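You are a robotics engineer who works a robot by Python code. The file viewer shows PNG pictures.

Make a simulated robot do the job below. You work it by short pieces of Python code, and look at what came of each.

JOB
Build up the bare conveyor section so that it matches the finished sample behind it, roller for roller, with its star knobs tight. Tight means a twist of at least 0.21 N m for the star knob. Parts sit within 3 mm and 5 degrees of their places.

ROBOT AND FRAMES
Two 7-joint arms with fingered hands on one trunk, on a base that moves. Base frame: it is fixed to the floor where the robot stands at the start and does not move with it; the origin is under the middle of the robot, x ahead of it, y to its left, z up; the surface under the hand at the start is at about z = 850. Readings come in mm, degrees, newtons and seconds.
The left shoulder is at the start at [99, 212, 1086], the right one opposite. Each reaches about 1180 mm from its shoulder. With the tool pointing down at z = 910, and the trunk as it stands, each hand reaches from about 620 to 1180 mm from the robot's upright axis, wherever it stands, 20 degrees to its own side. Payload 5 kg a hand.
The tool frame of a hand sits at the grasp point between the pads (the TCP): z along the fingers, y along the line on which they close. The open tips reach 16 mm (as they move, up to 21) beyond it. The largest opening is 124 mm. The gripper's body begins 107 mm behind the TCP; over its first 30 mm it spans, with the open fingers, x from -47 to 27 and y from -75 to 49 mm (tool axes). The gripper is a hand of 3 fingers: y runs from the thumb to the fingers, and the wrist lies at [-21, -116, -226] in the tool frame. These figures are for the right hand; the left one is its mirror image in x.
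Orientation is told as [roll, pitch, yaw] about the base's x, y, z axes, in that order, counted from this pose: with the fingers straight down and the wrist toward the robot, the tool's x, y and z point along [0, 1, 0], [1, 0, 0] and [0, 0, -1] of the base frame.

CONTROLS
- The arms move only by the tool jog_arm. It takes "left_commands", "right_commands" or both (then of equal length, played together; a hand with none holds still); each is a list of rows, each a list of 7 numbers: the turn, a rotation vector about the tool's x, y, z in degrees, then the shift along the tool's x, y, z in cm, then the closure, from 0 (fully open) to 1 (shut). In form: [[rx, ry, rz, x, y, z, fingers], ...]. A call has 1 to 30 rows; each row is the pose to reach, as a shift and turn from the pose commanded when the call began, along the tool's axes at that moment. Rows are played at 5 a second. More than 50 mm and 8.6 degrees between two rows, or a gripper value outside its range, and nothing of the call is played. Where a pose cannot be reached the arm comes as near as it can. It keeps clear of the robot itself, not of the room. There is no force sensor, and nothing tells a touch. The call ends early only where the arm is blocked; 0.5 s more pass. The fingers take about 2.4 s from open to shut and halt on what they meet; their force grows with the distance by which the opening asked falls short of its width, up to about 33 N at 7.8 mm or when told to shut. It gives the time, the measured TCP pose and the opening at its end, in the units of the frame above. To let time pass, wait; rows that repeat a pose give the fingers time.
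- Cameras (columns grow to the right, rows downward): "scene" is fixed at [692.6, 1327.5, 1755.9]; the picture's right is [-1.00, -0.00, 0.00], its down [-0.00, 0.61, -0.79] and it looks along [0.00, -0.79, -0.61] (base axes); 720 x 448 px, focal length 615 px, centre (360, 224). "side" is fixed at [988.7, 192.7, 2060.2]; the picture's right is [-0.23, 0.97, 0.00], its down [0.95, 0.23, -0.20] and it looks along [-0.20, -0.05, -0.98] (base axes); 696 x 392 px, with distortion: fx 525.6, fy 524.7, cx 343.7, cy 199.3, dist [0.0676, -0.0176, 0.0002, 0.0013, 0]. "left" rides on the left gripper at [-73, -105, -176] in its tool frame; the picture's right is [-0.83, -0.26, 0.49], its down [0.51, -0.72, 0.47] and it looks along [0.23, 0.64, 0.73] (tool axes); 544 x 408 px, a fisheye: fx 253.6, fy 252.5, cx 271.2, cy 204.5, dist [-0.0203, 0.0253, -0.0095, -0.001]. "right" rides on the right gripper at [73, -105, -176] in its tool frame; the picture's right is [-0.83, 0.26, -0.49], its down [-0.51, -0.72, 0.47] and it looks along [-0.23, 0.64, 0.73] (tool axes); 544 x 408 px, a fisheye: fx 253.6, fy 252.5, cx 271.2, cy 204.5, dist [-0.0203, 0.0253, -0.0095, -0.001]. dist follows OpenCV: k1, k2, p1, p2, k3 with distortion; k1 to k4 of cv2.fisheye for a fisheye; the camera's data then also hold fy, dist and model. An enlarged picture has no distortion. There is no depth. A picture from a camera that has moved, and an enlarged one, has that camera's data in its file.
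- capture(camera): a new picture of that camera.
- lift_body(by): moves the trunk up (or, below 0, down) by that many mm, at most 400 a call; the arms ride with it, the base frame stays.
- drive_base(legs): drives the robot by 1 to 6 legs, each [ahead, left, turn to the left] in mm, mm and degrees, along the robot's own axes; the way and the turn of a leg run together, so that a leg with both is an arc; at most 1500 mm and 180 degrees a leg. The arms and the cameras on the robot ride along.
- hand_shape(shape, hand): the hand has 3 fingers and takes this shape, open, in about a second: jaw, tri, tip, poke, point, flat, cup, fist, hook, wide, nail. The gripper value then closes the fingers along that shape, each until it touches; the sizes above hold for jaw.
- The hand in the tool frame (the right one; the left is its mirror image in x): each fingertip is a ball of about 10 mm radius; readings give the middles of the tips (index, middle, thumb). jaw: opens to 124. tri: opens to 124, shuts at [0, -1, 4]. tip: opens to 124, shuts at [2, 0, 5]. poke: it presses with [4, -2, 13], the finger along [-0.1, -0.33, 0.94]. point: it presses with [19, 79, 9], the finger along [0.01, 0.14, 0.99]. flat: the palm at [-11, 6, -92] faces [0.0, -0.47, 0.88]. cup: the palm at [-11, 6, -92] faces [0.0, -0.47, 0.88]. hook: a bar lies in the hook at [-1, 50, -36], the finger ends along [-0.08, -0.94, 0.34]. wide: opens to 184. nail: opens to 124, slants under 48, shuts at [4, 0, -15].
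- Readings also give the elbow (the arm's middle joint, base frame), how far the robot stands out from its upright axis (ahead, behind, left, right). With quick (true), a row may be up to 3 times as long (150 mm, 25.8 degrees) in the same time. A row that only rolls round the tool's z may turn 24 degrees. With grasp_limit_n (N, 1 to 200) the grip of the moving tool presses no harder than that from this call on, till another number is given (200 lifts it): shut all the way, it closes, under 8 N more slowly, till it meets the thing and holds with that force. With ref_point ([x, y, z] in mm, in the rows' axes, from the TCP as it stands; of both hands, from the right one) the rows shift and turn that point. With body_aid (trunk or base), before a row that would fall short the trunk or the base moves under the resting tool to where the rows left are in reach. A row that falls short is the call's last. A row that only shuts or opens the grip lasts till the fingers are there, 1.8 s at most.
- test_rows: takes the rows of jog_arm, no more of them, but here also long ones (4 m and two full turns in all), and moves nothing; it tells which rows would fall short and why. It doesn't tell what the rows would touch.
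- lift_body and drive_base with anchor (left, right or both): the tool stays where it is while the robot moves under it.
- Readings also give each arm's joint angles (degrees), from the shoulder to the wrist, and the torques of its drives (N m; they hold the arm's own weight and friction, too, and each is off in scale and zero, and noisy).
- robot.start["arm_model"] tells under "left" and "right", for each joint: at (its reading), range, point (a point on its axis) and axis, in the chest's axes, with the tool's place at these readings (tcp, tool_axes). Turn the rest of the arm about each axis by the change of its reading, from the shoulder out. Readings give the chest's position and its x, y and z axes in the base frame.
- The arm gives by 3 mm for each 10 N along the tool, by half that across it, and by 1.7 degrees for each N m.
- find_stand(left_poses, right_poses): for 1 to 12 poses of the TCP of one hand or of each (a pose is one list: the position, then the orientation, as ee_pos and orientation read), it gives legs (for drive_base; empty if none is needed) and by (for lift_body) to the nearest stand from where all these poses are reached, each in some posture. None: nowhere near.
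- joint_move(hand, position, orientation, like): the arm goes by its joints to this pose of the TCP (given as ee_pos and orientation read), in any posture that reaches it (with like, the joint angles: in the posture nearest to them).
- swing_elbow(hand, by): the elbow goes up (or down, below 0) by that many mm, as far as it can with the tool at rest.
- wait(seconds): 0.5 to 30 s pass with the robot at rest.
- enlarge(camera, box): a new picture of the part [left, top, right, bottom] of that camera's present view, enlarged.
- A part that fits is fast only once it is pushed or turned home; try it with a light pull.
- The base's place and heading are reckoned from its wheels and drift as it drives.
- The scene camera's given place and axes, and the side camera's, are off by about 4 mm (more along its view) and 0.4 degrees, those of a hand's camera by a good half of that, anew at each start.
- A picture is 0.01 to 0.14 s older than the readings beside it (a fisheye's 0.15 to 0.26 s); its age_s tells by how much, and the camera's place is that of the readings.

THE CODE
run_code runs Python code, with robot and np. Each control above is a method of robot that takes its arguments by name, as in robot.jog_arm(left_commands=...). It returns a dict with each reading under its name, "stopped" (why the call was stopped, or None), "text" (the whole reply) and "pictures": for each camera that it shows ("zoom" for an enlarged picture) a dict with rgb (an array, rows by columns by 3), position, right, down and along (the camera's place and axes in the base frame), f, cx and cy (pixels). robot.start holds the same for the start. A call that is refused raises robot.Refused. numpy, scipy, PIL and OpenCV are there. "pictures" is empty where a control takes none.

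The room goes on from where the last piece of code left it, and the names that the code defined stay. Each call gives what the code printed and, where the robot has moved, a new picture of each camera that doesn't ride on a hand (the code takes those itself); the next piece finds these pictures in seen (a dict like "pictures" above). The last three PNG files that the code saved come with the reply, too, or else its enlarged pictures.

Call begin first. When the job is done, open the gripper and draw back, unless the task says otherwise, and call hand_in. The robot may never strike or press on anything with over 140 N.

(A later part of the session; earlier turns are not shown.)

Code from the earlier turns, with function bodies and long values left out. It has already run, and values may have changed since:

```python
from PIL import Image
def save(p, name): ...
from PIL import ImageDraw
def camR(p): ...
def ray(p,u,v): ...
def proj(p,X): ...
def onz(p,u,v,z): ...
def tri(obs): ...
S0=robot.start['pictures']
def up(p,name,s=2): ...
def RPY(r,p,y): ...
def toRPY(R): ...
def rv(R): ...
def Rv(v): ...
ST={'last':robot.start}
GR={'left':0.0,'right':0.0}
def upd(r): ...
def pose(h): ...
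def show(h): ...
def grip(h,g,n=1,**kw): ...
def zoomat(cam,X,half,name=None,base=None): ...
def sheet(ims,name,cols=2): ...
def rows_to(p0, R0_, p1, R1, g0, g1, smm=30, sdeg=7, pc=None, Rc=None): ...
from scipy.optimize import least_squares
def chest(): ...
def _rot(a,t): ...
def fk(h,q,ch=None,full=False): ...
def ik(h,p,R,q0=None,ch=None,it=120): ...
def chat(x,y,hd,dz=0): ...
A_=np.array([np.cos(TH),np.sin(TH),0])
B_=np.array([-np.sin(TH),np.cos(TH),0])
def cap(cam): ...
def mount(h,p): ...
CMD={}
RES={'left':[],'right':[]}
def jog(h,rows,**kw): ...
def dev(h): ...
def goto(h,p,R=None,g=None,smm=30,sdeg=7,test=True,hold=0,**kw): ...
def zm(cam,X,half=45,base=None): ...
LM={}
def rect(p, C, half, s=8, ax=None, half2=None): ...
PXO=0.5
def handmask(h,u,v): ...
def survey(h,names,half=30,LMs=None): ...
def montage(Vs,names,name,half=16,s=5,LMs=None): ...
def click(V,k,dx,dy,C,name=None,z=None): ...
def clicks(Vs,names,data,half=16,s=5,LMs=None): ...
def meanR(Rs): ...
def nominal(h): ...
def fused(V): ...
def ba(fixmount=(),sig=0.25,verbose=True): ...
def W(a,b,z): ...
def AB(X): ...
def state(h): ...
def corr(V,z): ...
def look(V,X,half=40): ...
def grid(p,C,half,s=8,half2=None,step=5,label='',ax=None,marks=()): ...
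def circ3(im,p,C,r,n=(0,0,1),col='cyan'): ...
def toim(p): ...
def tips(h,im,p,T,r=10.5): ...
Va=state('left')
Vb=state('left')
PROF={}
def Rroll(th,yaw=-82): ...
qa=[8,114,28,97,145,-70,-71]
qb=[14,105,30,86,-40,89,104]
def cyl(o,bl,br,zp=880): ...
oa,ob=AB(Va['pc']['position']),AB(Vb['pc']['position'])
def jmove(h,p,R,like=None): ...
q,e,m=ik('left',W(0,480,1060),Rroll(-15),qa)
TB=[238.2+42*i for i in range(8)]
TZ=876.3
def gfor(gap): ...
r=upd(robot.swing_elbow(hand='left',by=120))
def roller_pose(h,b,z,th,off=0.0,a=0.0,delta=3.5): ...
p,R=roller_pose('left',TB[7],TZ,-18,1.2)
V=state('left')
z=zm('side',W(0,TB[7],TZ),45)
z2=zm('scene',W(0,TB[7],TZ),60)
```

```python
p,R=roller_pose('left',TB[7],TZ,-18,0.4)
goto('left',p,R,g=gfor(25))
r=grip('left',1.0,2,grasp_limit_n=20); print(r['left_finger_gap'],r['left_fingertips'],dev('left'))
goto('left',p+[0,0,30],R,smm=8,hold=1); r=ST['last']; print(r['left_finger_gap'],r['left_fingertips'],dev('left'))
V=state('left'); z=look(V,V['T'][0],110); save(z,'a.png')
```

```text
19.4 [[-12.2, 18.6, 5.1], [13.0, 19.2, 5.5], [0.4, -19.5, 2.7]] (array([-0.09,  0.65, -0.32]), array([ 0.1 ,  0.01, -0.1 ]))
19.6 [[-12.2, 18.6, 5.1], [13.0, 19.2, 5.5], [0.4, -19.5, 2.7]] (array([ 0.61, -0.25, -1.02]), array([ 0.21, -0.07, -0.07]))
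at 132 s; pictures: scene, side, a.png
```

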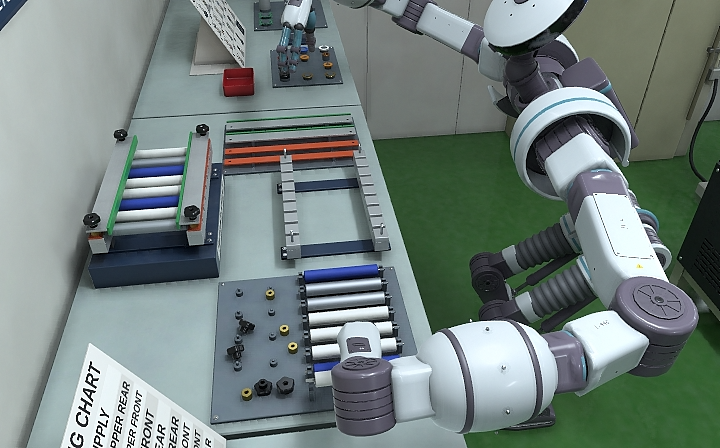

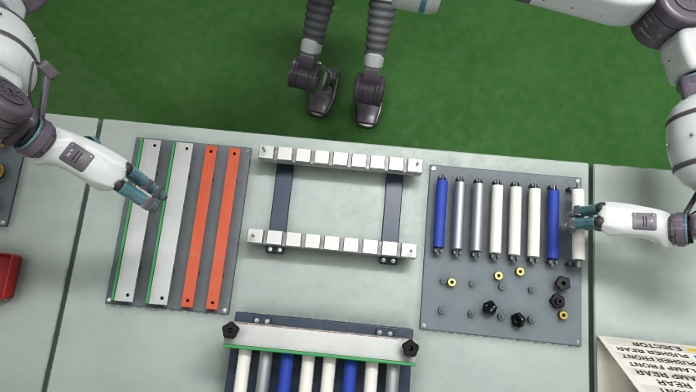

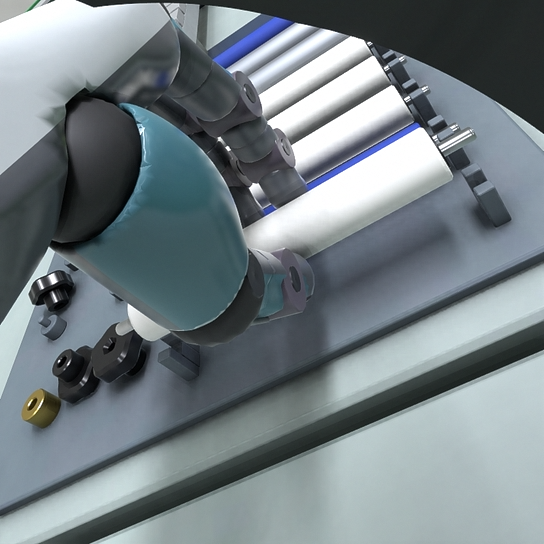

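```python
LM['t2']=W(-111.3,550.1,859.9)
for k,kk in [('g1n','g1f'),('g2n','g2f')]: pass
FN=['t1','t3','t4','s1','s2','s3','s4','FL','NL','FR','NR','o1f','o2f','o1n']
FV=[]
for cam in ['side','scene']:
    p=cap(cam); FV.append({'cam':cam,'p':p,'z':{k:zm(cam,LM[k],58 if cam=='side' else 60,p) for k in FN}})
n=180; Sx=Image.new('RGB',(n*7,n*4))
for i,Vf in enumerate(FV):
    for j,k in enumerate(FN):
        Sx.paste(grid(Vf['z'][k],LM[k],22.5,4,label=k),((j%7)*n,(2*i+j//7)*n))
Sx.save('a.png')
def line3(im,p,P,col='cyan'):
    P=np.array(P); pts=np.vstack([np.linspace(P[i],P[i+1],8) for i in range(len(P)-1)]); ImageDraw.Draw(im).line([tuple(x) for x in proj(p,pts)-PXO],fill=col)
def cyl3(im,p,c,u,r,l0,l1,col='cyan'):
    c=np.array(c);u=np.array(u)/np.linalg.norm(u); circ3(im,p,c+u*l0,r,u,col); circ3(im,p,c+u*l1,r,u,col)
    v=p['position']-c; v=v-u*(v@u); D=np.linalg.norm(v); v/=D; w=np.cross(u,v)
    for s in (1,-1):
        o=r*(v*r/D+s*w*np.sqrt(1-(r/D)**2)); line3(im,p,[c+u*l0+o,c+u*l1+o],col)
def roller3(im,p,c,u,col='red'):
    cyl3(im,p,c,u,12.5,-77,77,col); cyl3(im,p,c,u,2.5,77,93,col); cyl3(im,p,c,u,2.5,-93,-77,col)
T=V['T']; c=T[0]+T[1]@[0,-0.3,7.7]; u=T[1][:,0]
ims=[]
for X,hf in [(c-70*A_,50),(c+80*A_,40)]:
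    z=look(V,X,hf); im=toim(z); roller3(im,z,c,u); tips('left',im,z,T,10); ims.append(im)
sheet(ims,'b.png')
```

```text
at 132 s; pictures: a.png, b.png
```

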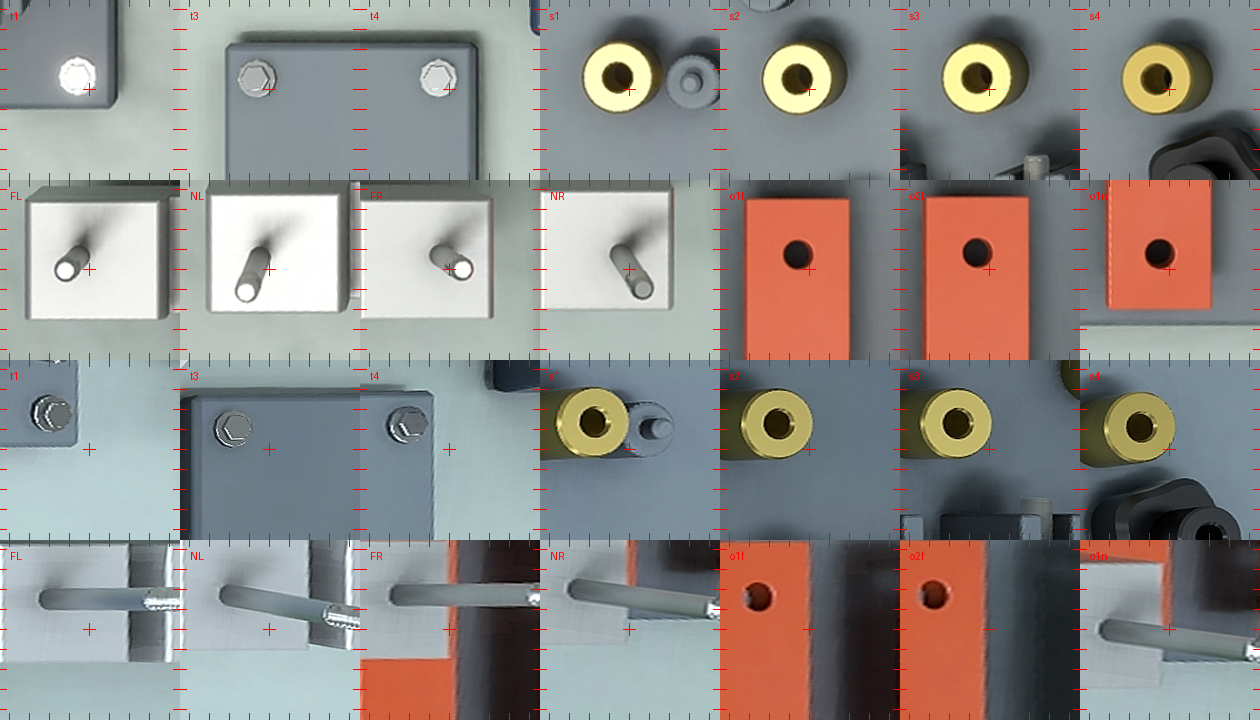

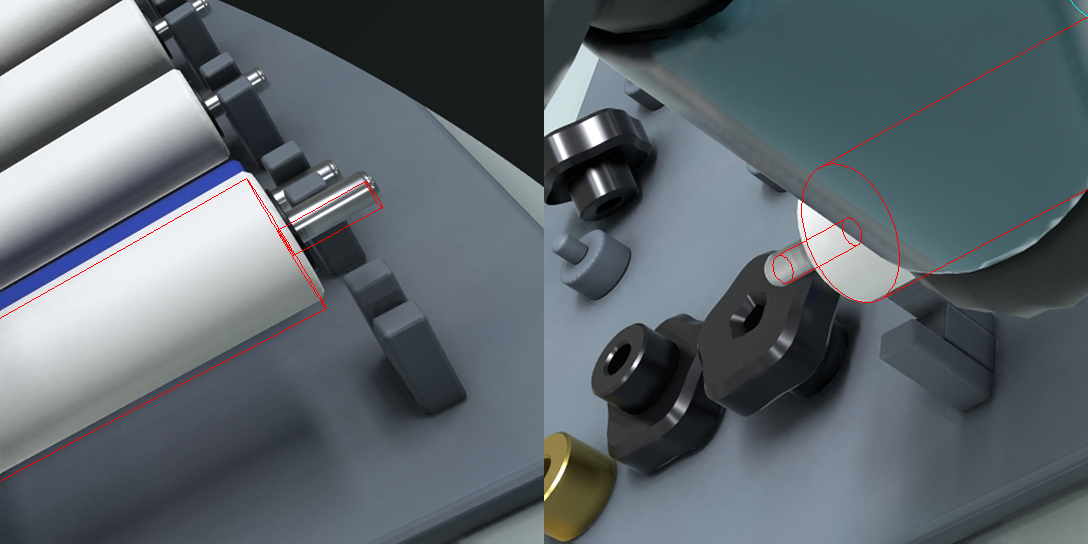

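```python
cl={'side':[(77,76),(256,78),(438,77),(617.5,77),(797,78.5),(977,77.5),(1156,78.5),(77,258),(258,258),(441,256),(621,254),(797.5,255),(977,253),(1159.5,254)],
'scene':[(55,414),(237,428),(413,425),(595,422.5),(778,424),(957,424),(1141,426.5),(50,599),(231,594),(401,595),(578,589),(760,597),(935,595)]}
FOBS={}; FIX={}
for Vf in FV:
    cam=Vf['cam']; FOBS[cam]=[]
    for k,(x,y) in zip(FN,cl[cam]):
        X=LM[k]-B_*((x%180)-89.5)/4-A_*((y%180)-89.5)/4; z=Vf['z'][k]; d=camR(z)@(X-z['position']); FOBS[cam].append((k,d/np.linalg.norm(d)))
def fitfixed(cam):
    p=S0[cam]
    def f(x,raw=False):
        o=p['position']+x[:3]; Rc=Rv(x[3:])@camR(p).T; e=[]
        for k,d in FOBS[cam]:
            w=Rc@d; v=LM[k]-o; e.append(v-w*(v@w))
        e=np.array(e)
        return e if raw else np.r_[e.ravel()/0.25,x[:3]/7,x[3:]/0.5]
    s=least_squares(f,np.zeros(6)); FIX[cam]=s.x; print(cam,s.x,np.linalg.norm(f(s.x,True),axis=1))
for cam in cl: fitfixed(cam)
def fcorr(z,cam=None):
    cam=cam or z['cam']; x=FIX[cam]; z=dict(z); z['position']=S0[cam]['position']+x[:3]; z['right'],z['down'],z['along']=(Rv(x[3:])@camR(S0[cam]).T).T; return z
def flook(cam,X,half=58): return fcorr(zm(cam,X,half,fcorr(S0[cam],cam)))
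ims=[]
for key,(z,p,R,ft) in PROF.items():
    ims.append(grid(fcorr(z),p-R[:,2]*5,45,7,25,10,label=str(key),ax=(R[:,1],R[:,2]),marks=[(t[1],t[2]+5,10) for t in ft]))
sheet(ims,'a.png')
```

```text
side [-2.72 -1.96 -0.59 -0.07  0.02 -0.07] [0.59 0.17 0.28 0.09 0.2  0.16 0.11 0.42 0.33 0.6  0.45 0.23 0.34 0.14]
scene [-1.14 -2.73  4.54 -0.06  0.12 -0.23] [0.22 0.67 0.44 0.21 0.3  0.21 0.28 0.22 0.13 0.22 0.25 0.22 0.34]
at 132 s; pictures: a.png
```

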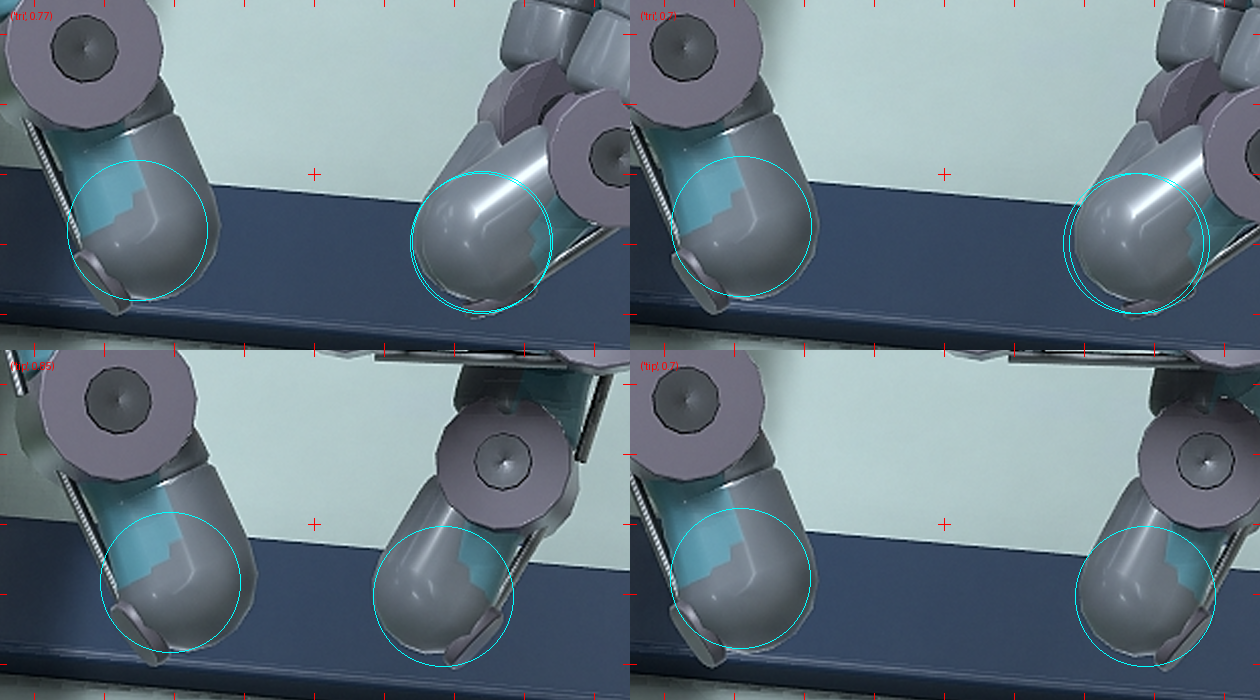

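```python
SLOT={i:147-42*(i-1) for i in range(1,9)}; SZ=913.0
p,R=CMD['left']; goto('left',[p[0],p[1],975],R)
p,R=roller_pose('left',SLOT[4],SZ,-10)
goto('left',[p[0],p[1],975],R); goto('left',p+[0,0,24],R,smm=15,hold=1); show('left'); print(dev('left'))
def check_roller(h,name='a.png',cT=(0,-0.3,7.7)):
    V=state(h); T=V['T']; c=T[0]+T[1]@np.array(cT); u=T[1][:,0]; u=u*np.sign(u@A_); ims=[]
    print('model centre',AB(c),'ends',AB(c-93*u),AB(c+93*u),'gap',ST['last'][h+'_finger_gap'])
    Z=[]
    for s in (-1,1):
        z=look(V,c+s*82*u,28); im=toim(z); roller3(im,z,c,u); ims.append(im.resize((400,400))); Z.append(z)
    for cam in ('side','scene'):
        z=flook(cam,c,100 if cam=='side' else 85); Z.append(z)
        for s in (-1,1):
            C=c+s*82*u; im=Image.fromarray(rect(z,C,25,8)); d=ImageDraw.Draw(im)
            for x in (-3,3): d.line([199.5+x*8,199.5-s*11*8,199.5+x*8,199.5+s*4*8],fill='red')
            d.line([199.5-24,199.5-s*11*8,199.5+24,199.5-s*11*8],fill='red'); d.line([199.5-100,199.5+s*5*8,199.5+100,199.5+s*5*8],fill='red'); d.text((5,5),f'{cam} {s}',fill='red')
            ims.append(im)
    sheet([ims[0],ims[2],ims[4],ims[1],ims[3],ims[5]],name,3); return V,Z
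V,Z=check_roller('left')
```

```text
left [760.2, 139.1, 944.3] [-0.2, -10.3, -82.3] gap 19.1 q [-16.8, 119.6, 52.1, 119.7, 138.5, -40.3, -49.9] t 138.7
(array([ 0.76, -1.39, -0.34]), array([-0.32,  0.15, -0.34]))
model centre [  1.2  19.7 936.6] ends [-91.8   20.09 936.89] [ 94.2   19.31 936.3 ] gap 19.1
at 139 s; pictures: scene, side, a.png
```

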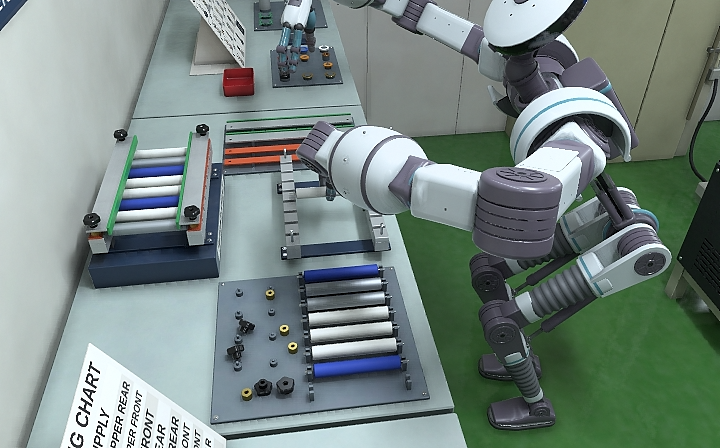

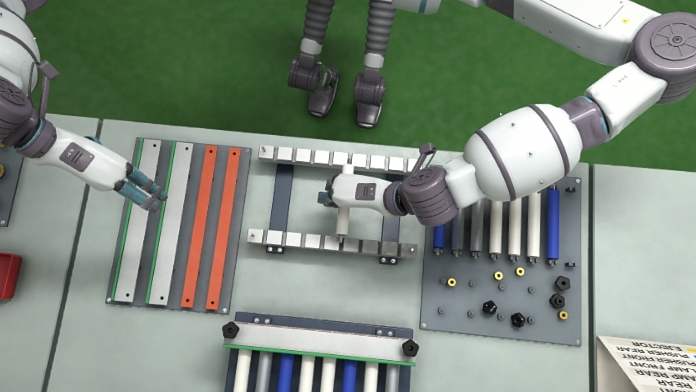

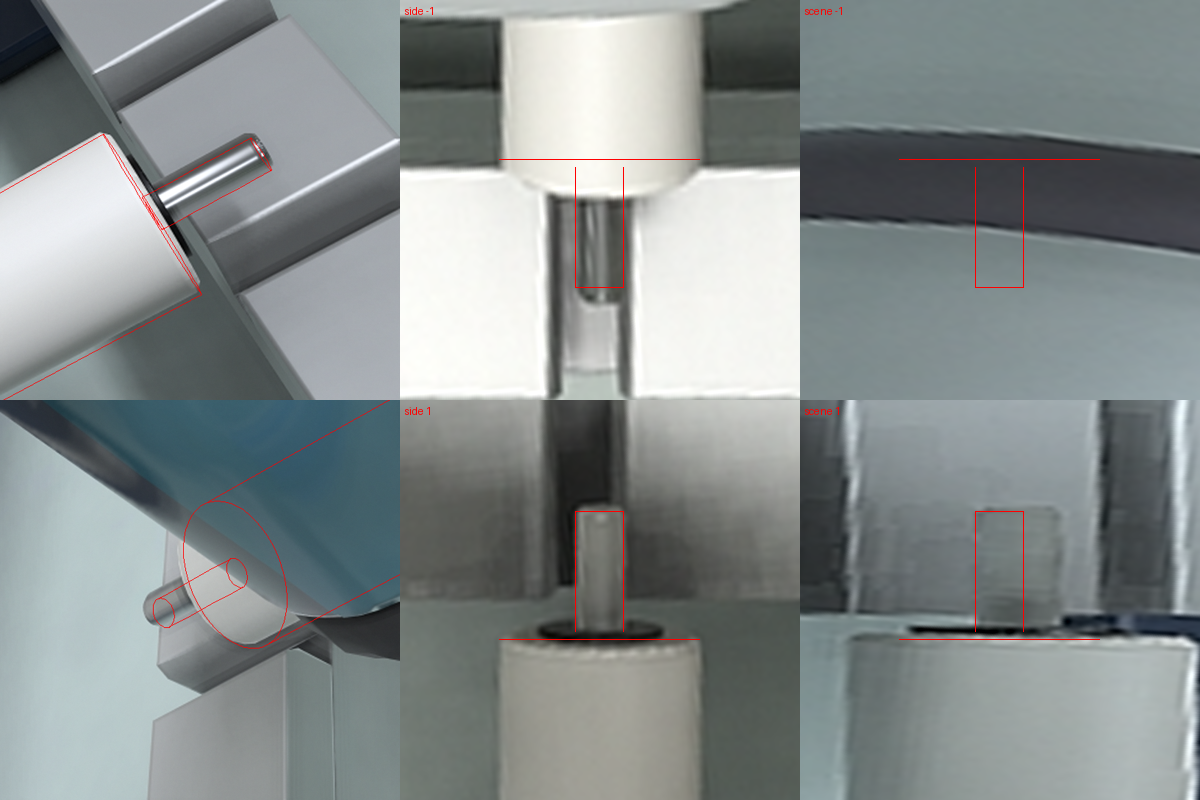

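```python
def terr(h):
    # true-minus-commanded pose from the fused readings
    V=state(h); return V['T'][0]-CMD[h][0], rv(V['T'][1]@CMD[h][1].T)
def fine(h,p,R,n=1,**kw):
    # go to p,R and take out the tracking error that the readings show
    goto(h,p,R,hold=1,**kw); e=np.zeros(3); w=np.zeros(3)
    for i in range(n):
        e,w=terr(h); goto(h,p-e*0.8,Rv(-w*0.8)@R,hold=1,test=False)
    return e*0.8,w*0.8
p,R=roller_pose('left',SLOT[4],SZ,-10,delta=2.5)
e,w=fine('left',p+[0,0,20],R); print(e,w,terr('left'))
goto('left',p-e+[0,0,2],CMD['left'][1],smm=4,hold=1); print(terr('left'))
V,Z=check_roller('left',cT=(0,-0.3,6.7))
```

```text
[ 0.63 -0.54 -0.25] [-0.26  0.11 -0.25] (array([ 0.51, -0.35, -0.45]), array([-0.07,  0.23,  0.01]))
(array([ 0.13, -0.65, -0.41]), array([-0.09,  0.22, -0.04]))
model centre [ -0.51  20.97 914.83] ends [-93.51  20.62 914.97] [ 92.49  21.32 914.7 ] gap 19.1
at 142 s; pictures: scene, side, a.png
```

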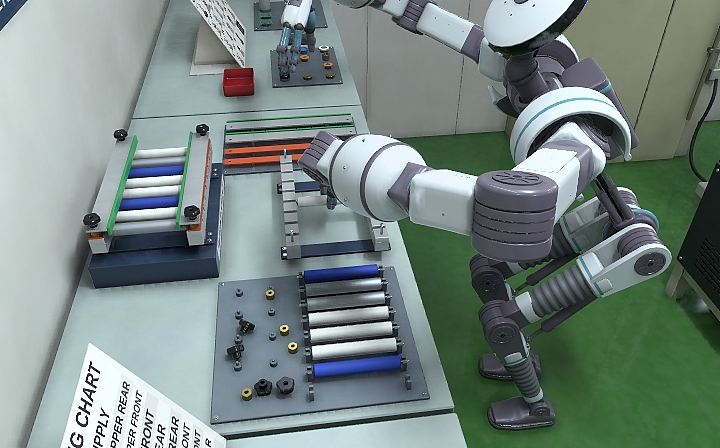

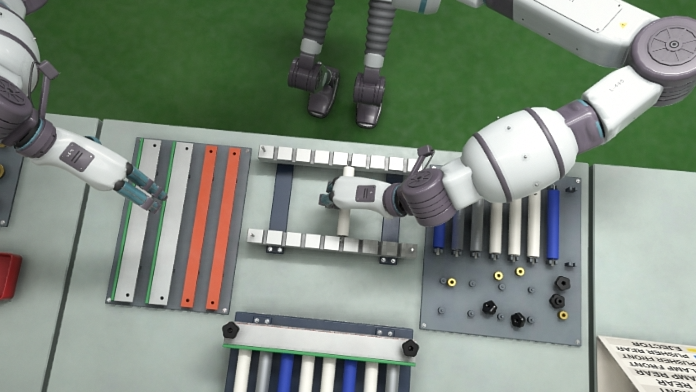

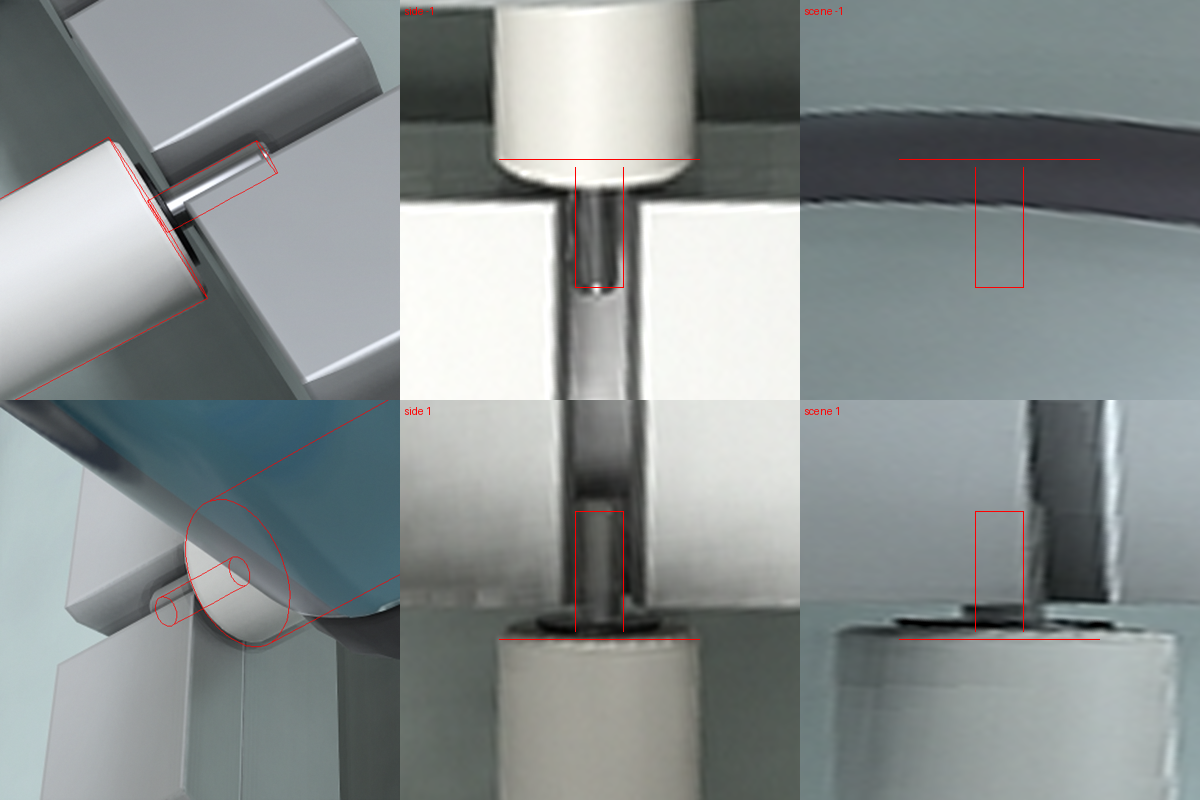

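```python
def release_roller(h,side=0):
    p,R=CMD[h]
    goto(h,p+B_*side*1.2,R,g=gfor(30),hold=2,test=False)
    goto(h,p+B_*side*1.2+[0,0,20],R,smm=7); goto(h,[p[0],p[1],975],R)
def pick_roller(h,i,th,side):
    # side: +1 if the free side is +b
    p,R=roller_pose(h,TB[i-1],TZ,th,1.2*side)
    goto(h,[p[0],p[1],975],R,g=gfor(30))
    e,w=fine(h,p+[0,0,28],R); R=CMD[h][1]
    goto(h,p-e,R,smm=6,hold=1); d=terr(h)[0]-e; print('down: off',d)
    if np.linalg.norm(d)>2.5: raise RuntimeError('pushed off')
    goto(h,p-e-B_*0.8*side,R,g=gfor(25),test=False)
    r=grip(h,1.0,2,grasp_limit_n=20); print('gap',r[h+'_finger_gap'])
    if not 17.5<r[h+'_finger_gap']<24: raise RuntimeError('odd gap')
    goto(h,CMD[h][0]+[0,0,30],R,smm=8); goto(h,[p[0],p[1],975],R); print('gap',ST['last'][h+'_finger_gap'])
PL={}
def over_slot(h,k,th):
    p,R=roller_pose(h,SLOT[k],SZ,th,delta=3.0)
    goto(h,[p[0],p[1],975],R); e,w=fine(h,p+[0,0,22],R,smm=20); PL[h]=p-e; show(h)
    return check_roller(h,cT=(0,-0.3,7.2))
def seat(h,side,dz=3.0,da=0,db=0):
    e0=terr(h)[0]
    goto(h,PL[h]+[0,0,dz]+A_*da+B_*db,CMD[h][1],smm=4,hold=1); d=terr(h)[0]-e0; print('seat: off',d)
    if np.linalg.norm(d)>2.5: raise RuntimeError('pushed off')
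    release_roller(h,side)
release_roller('left')
pick_roller('left',7,-18,1)
V,Z=over_slot('left',3,-16)
```

```text
down: off [-0.26  0.   -0.45]
gap 19.6
gap 18.8
left [755.0, 182.8, 941.9] [-0.1, -16.1, -81.9] gap 18.7 q [-13.4, 113.4, 45.9, 119.2, 147.1, -41.0, -62.5] t 161.4
model centre [  1.42  62.31 934.91] ends [-91.58  62.17 935.  ] [ 94.42  62.46 934.82] gap 18.7
at 161 s; pictures: scene, side, a.png
```

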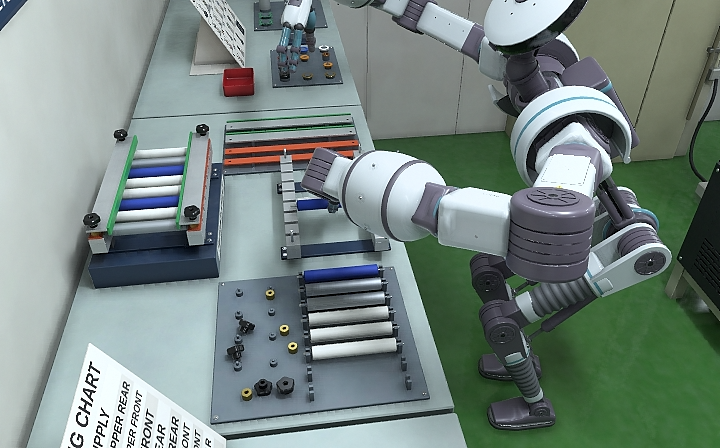

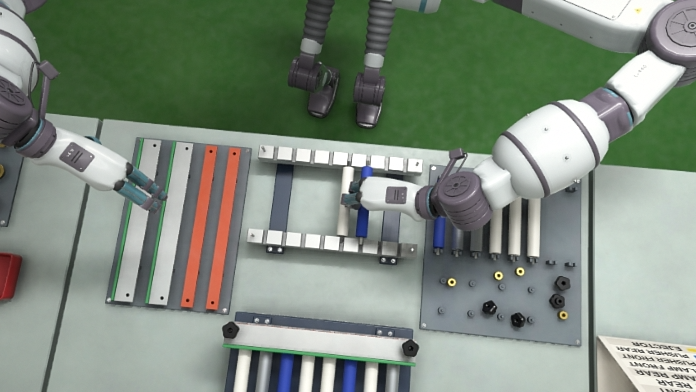

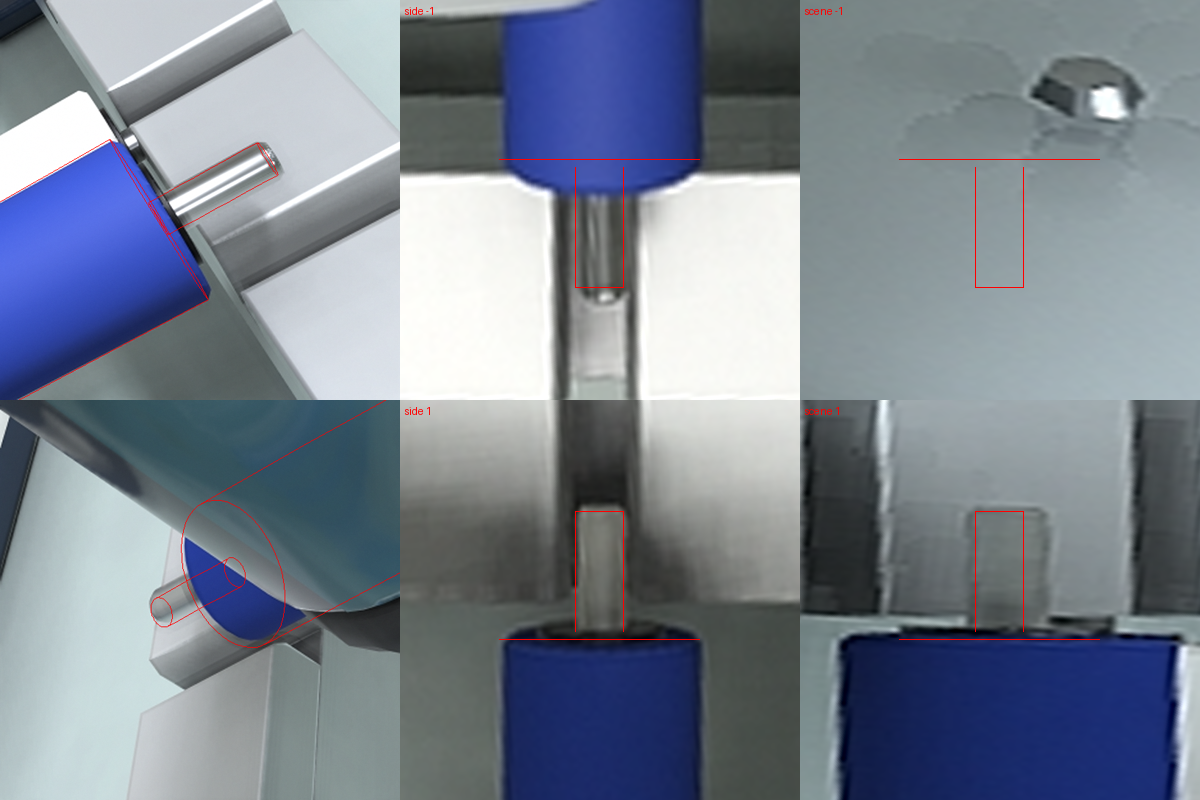

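```python
seat('left',1,da=-0.7,db=0.4)
pick_roller('left',6,-18,1)
V,Z=over_slot('left',2,-16)
```

```text
seat: off [-0.16  0.23  0.88]
down: off [ 0.3  -0.25 -0.35]
gap 19.6
gap 18.4
left [746.1, 225.6, 942.4] [-0.1, -16.0, -82.0] gap 17.3 q [-11.8, 108.6, 44.7, 118.3, 145.9, -46.1, -64.1] t 181.7
model centre [ -0.42 105.57 934.94] ends [-93.42 105.54 935.12] [ 92.58 105.6  934.77] gap 17.3
at 182 s; pictures: scene, side, a.png
```

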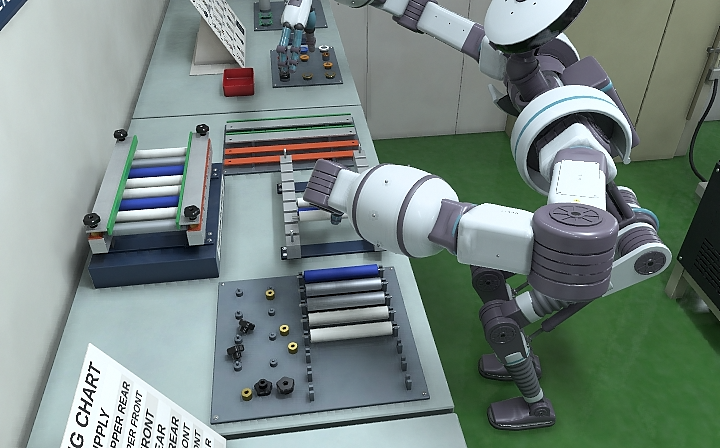

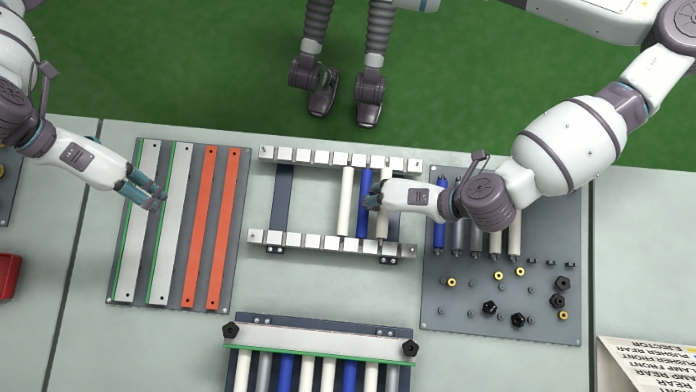

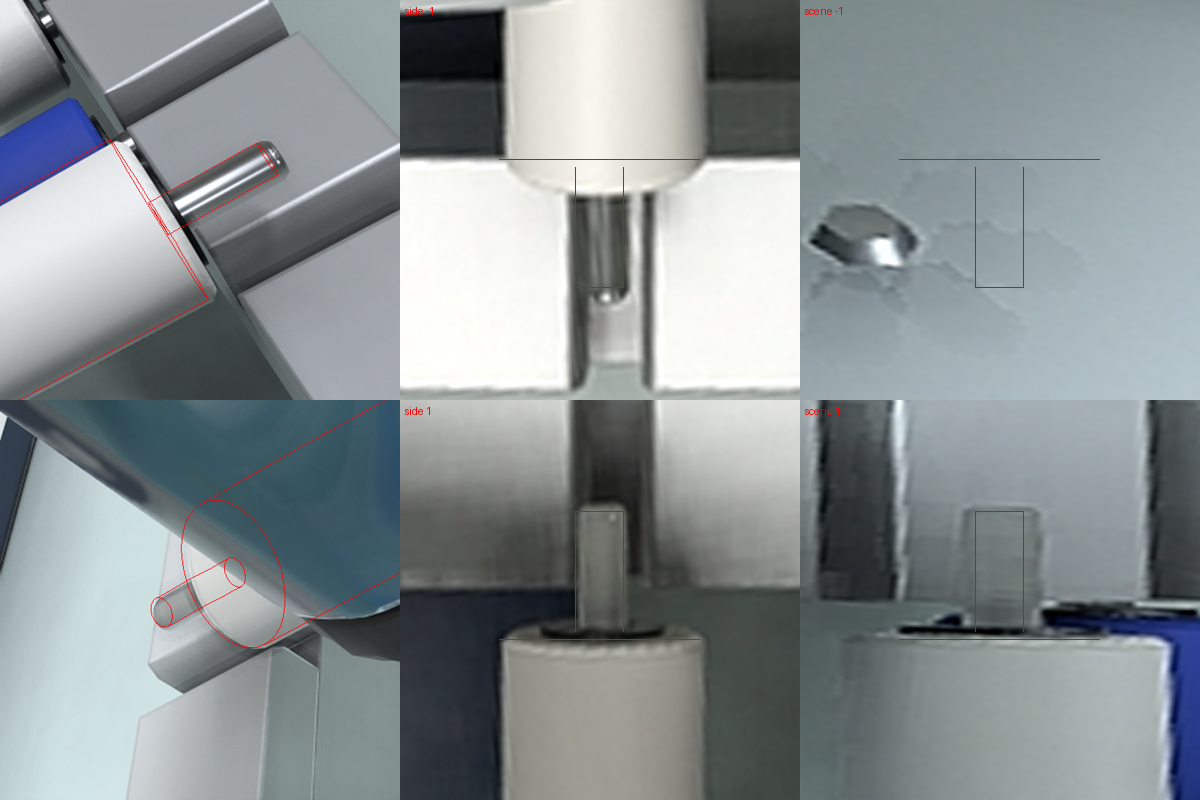

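```python
print(ST['last']['left_fingertips'])
seat('left',1,da=0.5,db=0)
FORCE=12
def pick_roller(h,i,th,side,delta=2.8):
    p,R=roller_pose(h,TB[i-1],TZ,th,1.2*side,delta=delta)
    goto(h,[p[0],p[1],975],R,g=gfor(30))
    e,w=fine(h,p+[0,0,28],R); R=CMD[h][1]
    goto(h,p-e,R,smm=6,hold=1); d=terr(h)[0]-e; print('down: off',d)
    if np.linalg.norm(d)>2.5: raise RuntimeError('pushed off')
    goto(h,p-e-B_*0.8*side,R,g=gfor(25),test=False)
    r=grip(h,1.0,2,grasp_limit_n=FORCE); print('gap',r[h+'_finger_gap'],r[h+'_fingertips'])
    if not 17.5<r[h+'_finger_gap']<25: raise RuntimeError('odd gap')
    goto(h,CMD[h][0]+[0,0,30],R,smm=8); goto(h,[p[0],p[1],975],R); print('gap',ST['last'][h+'_finger_gap'])
pick_roller('left',5,-19,1)
V,Z=over_slot('left',5,18)
```

```text
[[-12.8, 18.0, 5.1], [12.9, 18.4, 5.3], [-0.7, -20.3, 2.8]]
seat: off [ 0.03 -0.75 -0.95]
down: off [ 0.75 -0.03  0.21]
gap 21.2 [[-11.1, 19.7, 4.0], [12.8, 20.1, 3.8], [0.2, -20.0, 3.0]]
gap 21.0
left [764.8, 96.0, 941.0] [0.1, 18.0, -82.1] gap 19.7 q [-16.8, 139.1, 56.6, 115.9, 119.8, -55.1, -22.1] t 201.2
model centre [  0.58 -19.99 933.86] ends [-92.42 -19.81 933.78] [ 93.58 -20.17 933.93] gap 19.7
at 201 s; pictures: scene, side, a.png
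```

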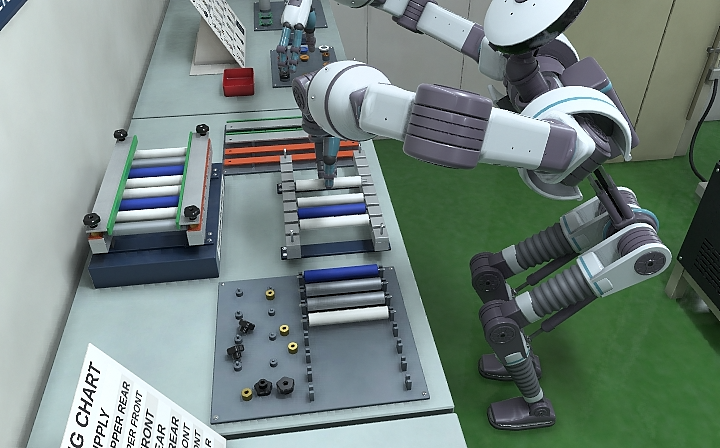

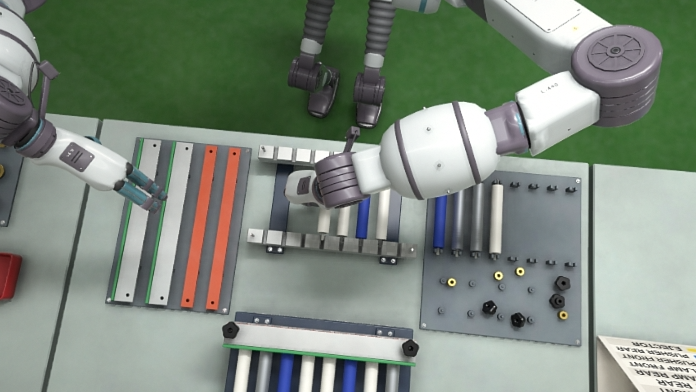

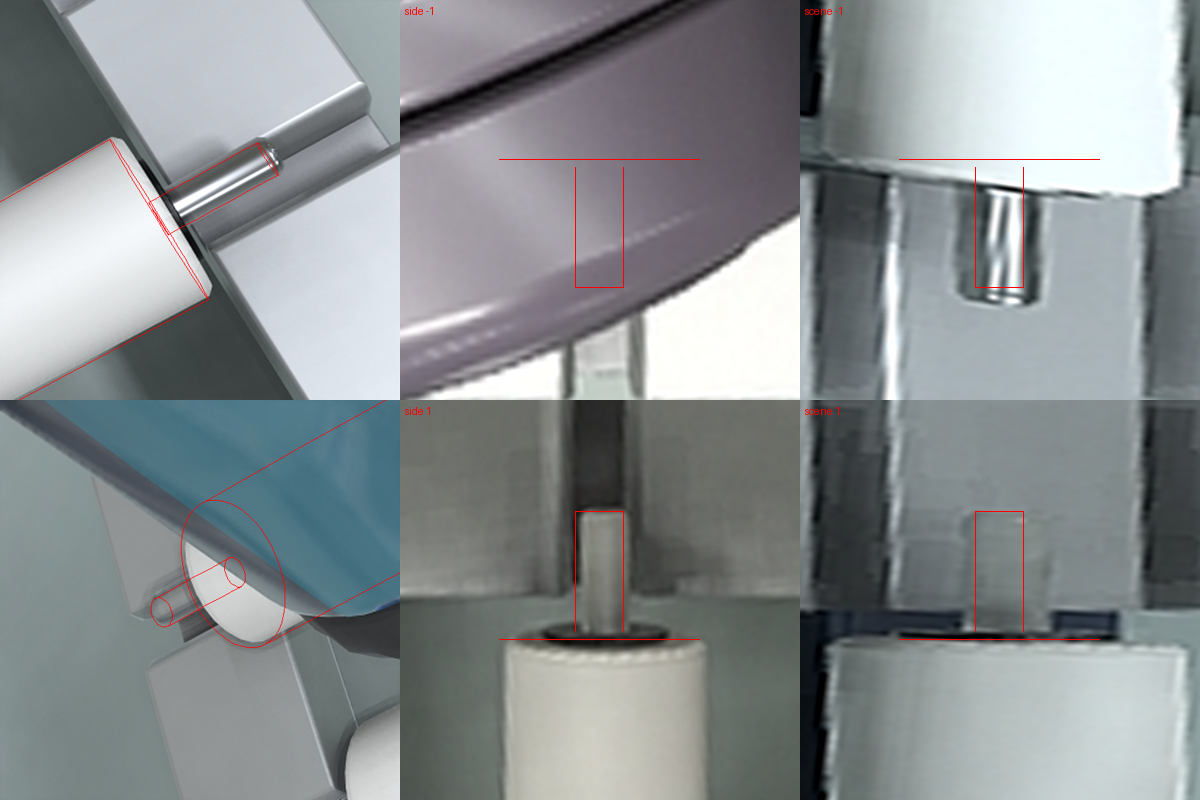

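```python
seat('left',-1,dz=4.5,da=0,db=-0.3)
goto('left',W(0,330,1000),Rroll(10)); show('left')
qr=ST['last']['right_joint angles']
for b,z,th in [(238,880,18),(280,880,18),(322,880,18),(364,880,0),(280,975,18),(364,975,0),(-63,920,16),(-105,920,16),(-147,920,16)]:
    q,e,m=ik('right',W(0,b,z),Rroll(th,98),qr); print('R',b,z,th,q.round(0),round(e,1),round(m))
for b,z,th in [(-63,920,18),(-105,920,18),(-105,975,18),(-147,920,18)]:
    q,e,m=ik('left',W(0,b,z),Rroll(th),qa); print('L',b,z,th,q.round(0),round(e,1),round(m))
z=flook('side',W(0,40,913),90); save(z,'a.png')
```

```text
seat: off [-1.01 -0.26  0.34]
left [717.7, 446.3, 1000.8] [0.1, 9.7, -81.9] gap 29.8 q [-3.5, 98.3, 52.9, 108.9, 123.0, -84.8, -55.1] t 208.7
R 238 880 18 [105.   8. -71.  98.  85. -54. -16.] 0.0 31
R 280 880 18 [108.   4. -75.  94.  86. -51. -15.] 0.0 27
R 322 880 18 [111.  -1. -78.  90.  87. -48. -14.] 0.0 22
R 364 880 0 [124. -12. -86.  77.  93. -57. -11.] 0.0 11
R 280 975 18 [116.   3. -72.  94.  91. -54. -12.] 0.0 26
R 364 975 0 [132. -13. -83.  75. 101. -60. -11.] 0.0 10
R -63 920 16 [ 98.  36. -54. 111. 102. -69. -31.] 0.0 33
R -105 920 16 [ 97.  39. -51. 111. 105. -71. -35.] 0.0 33
R -147 920 16 [ 95.  43. -48. 111. 108. -73. -38.] 0.0 33
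L -63 920 18 [-37. 138.  79. 115. 106. -67. -12.] 0.0 9
L -105 920 18 [-40. 143.  83. 112. 104. -68.  -8.] 0.1 4
L -105 975 18 [-37. 143.  85. 111. 108. -72.  -9.] 0.1 4
L -147 920 18 [-42. 147.  85. 109. 102. -69.  -6.] 13.1 0
at 209 s; pictures: scene, side, a.png
```

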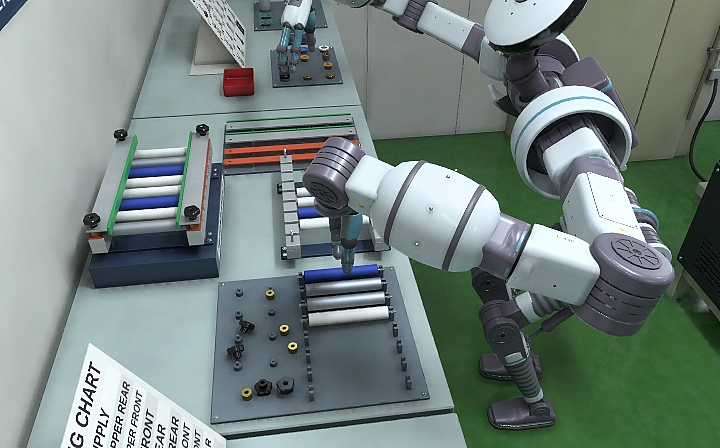

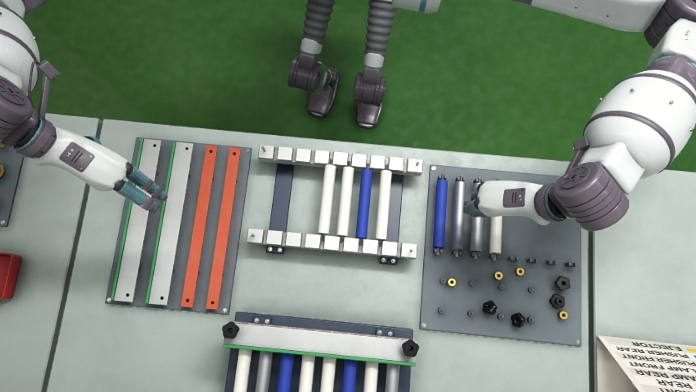

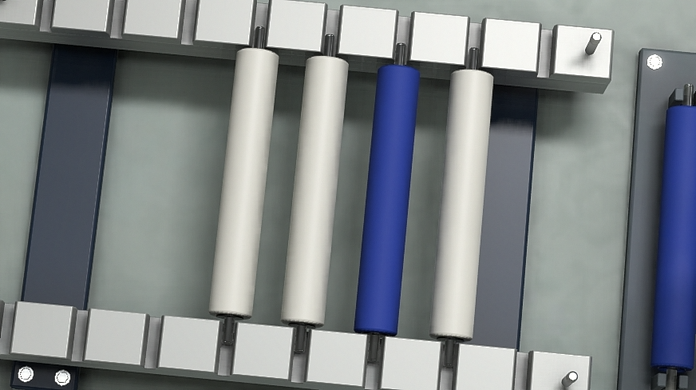

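```python
goto('left',[640,680,1100],[0,0,-30]); show('left')
upd(robot.hand_shape(shape='tri',hand='right')); GR['right']=0
CMD['right']=(CMD['right'][0]+np.mean(RES['right'],0)[:3]*np.array([1,1,0.7]),CMD['right'][1])
goto('right',W(0,0,1030),Rroll(18,98),g=gfor(30)); show('right')
pick_roller('right',1,19,-1)
V,Z=over_slot('right',6,16)
```

```text
left [640.7, 680.5, 1099.7] [-0.2, -0.2, -30.2] gap 29.8 q [7.9, 78.4, 70.1, 96.5, 103.5, -100.1, -26.3] t 211.1
right [762.6, 119.7, 1029.9] [0.1, -17.5, 98.0] gap 31.0 q [115.6, 31.8, -62.5, 108.7, 109.9, -63.2, -24.1] t 215.2
goto off by [-3.3  -1.58 -1.8 ] [-0.18 -0.12 -0.13]
down: off [-0.34 -0.06 -0.32]
gap 22.9 [[12.4, 20.2, 3.7], [-11.8, 20.1, 3.7], [0.1, -19.2, 3.0]]
gap 22.9
right [771.2, 55.3, 941.9] [-0.1, -15.9, 98.2] gap 22.9 q [108.8, 39.5, -64.5, 111.2, 109.8, -62.1, -33.1] t 228.1
model centre [ -0.76 -62.38 934.63] ends [-93.76 -62.66 934.51] [ 92.24 -62.1  934.75] gap 22.9
at 228 s; pictures: scene, side, a.png
```

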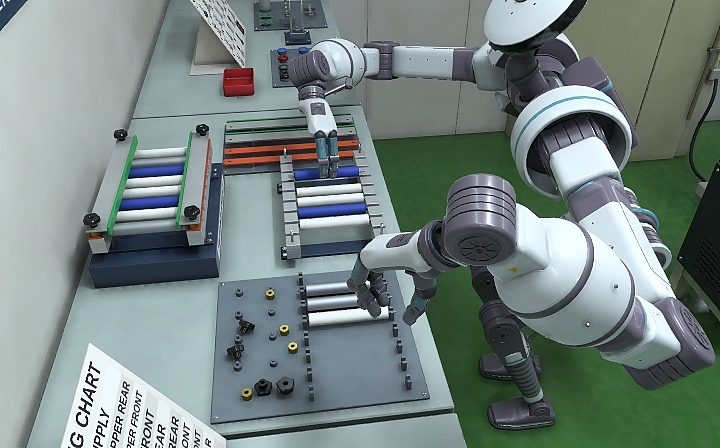

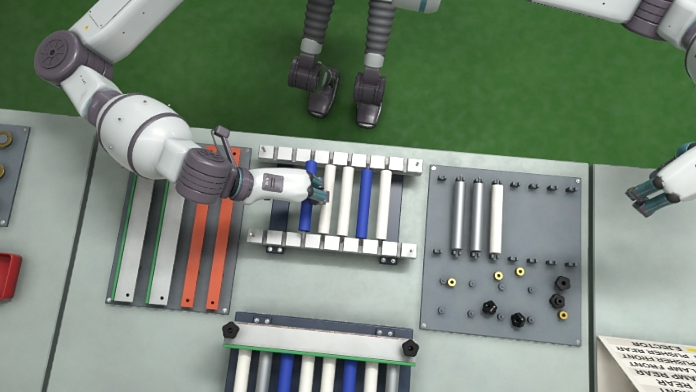

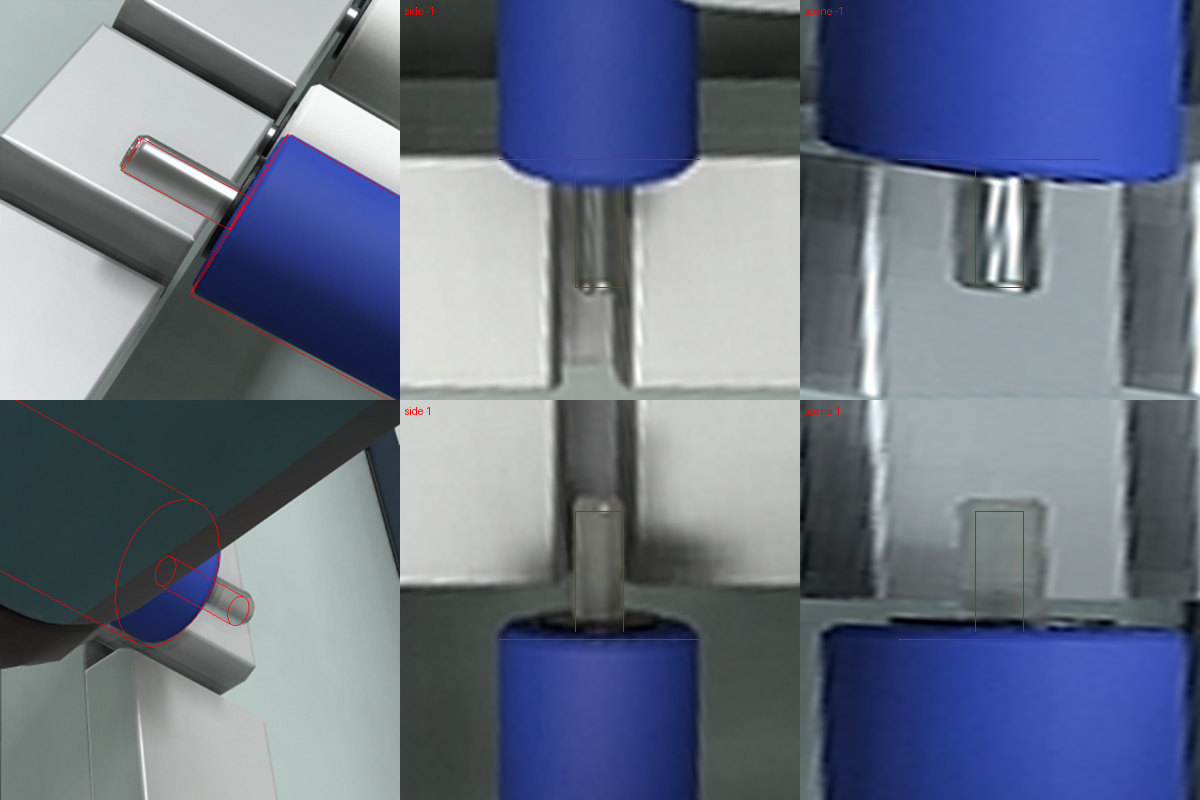

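```python
seat('right',-1,dz=3.5,da=0,db=-0.4)
FORCE=15
pick_roller('right',2,19,-1)
V,Z=over_slot('right',7,16)
```

```text
seat: off [ 0.08 -0.41  0.74]
down: off [-0.33  0.4   0.8 ]
gap 21.6 [[11.9, 19.2, 5.0], [-13.3, 19.3, 3.5], [0.6, -21.0, 3.0]]
gap 19.2
right [777.5, 12.7, 941.7] [-0.1, -16.0, 98.1] gap 19.0 q [107.5, 43.6, -62.6, 111.2, 112.8, -64.0, -37.0] t 246.6
model centre [   0.16 -105.57  935.04] ends [ -92.84 -105.63  934.81] [  93.16 -105.51  935.26] gap 19.0
at 247 s; pictures: scene, side, a.png
```

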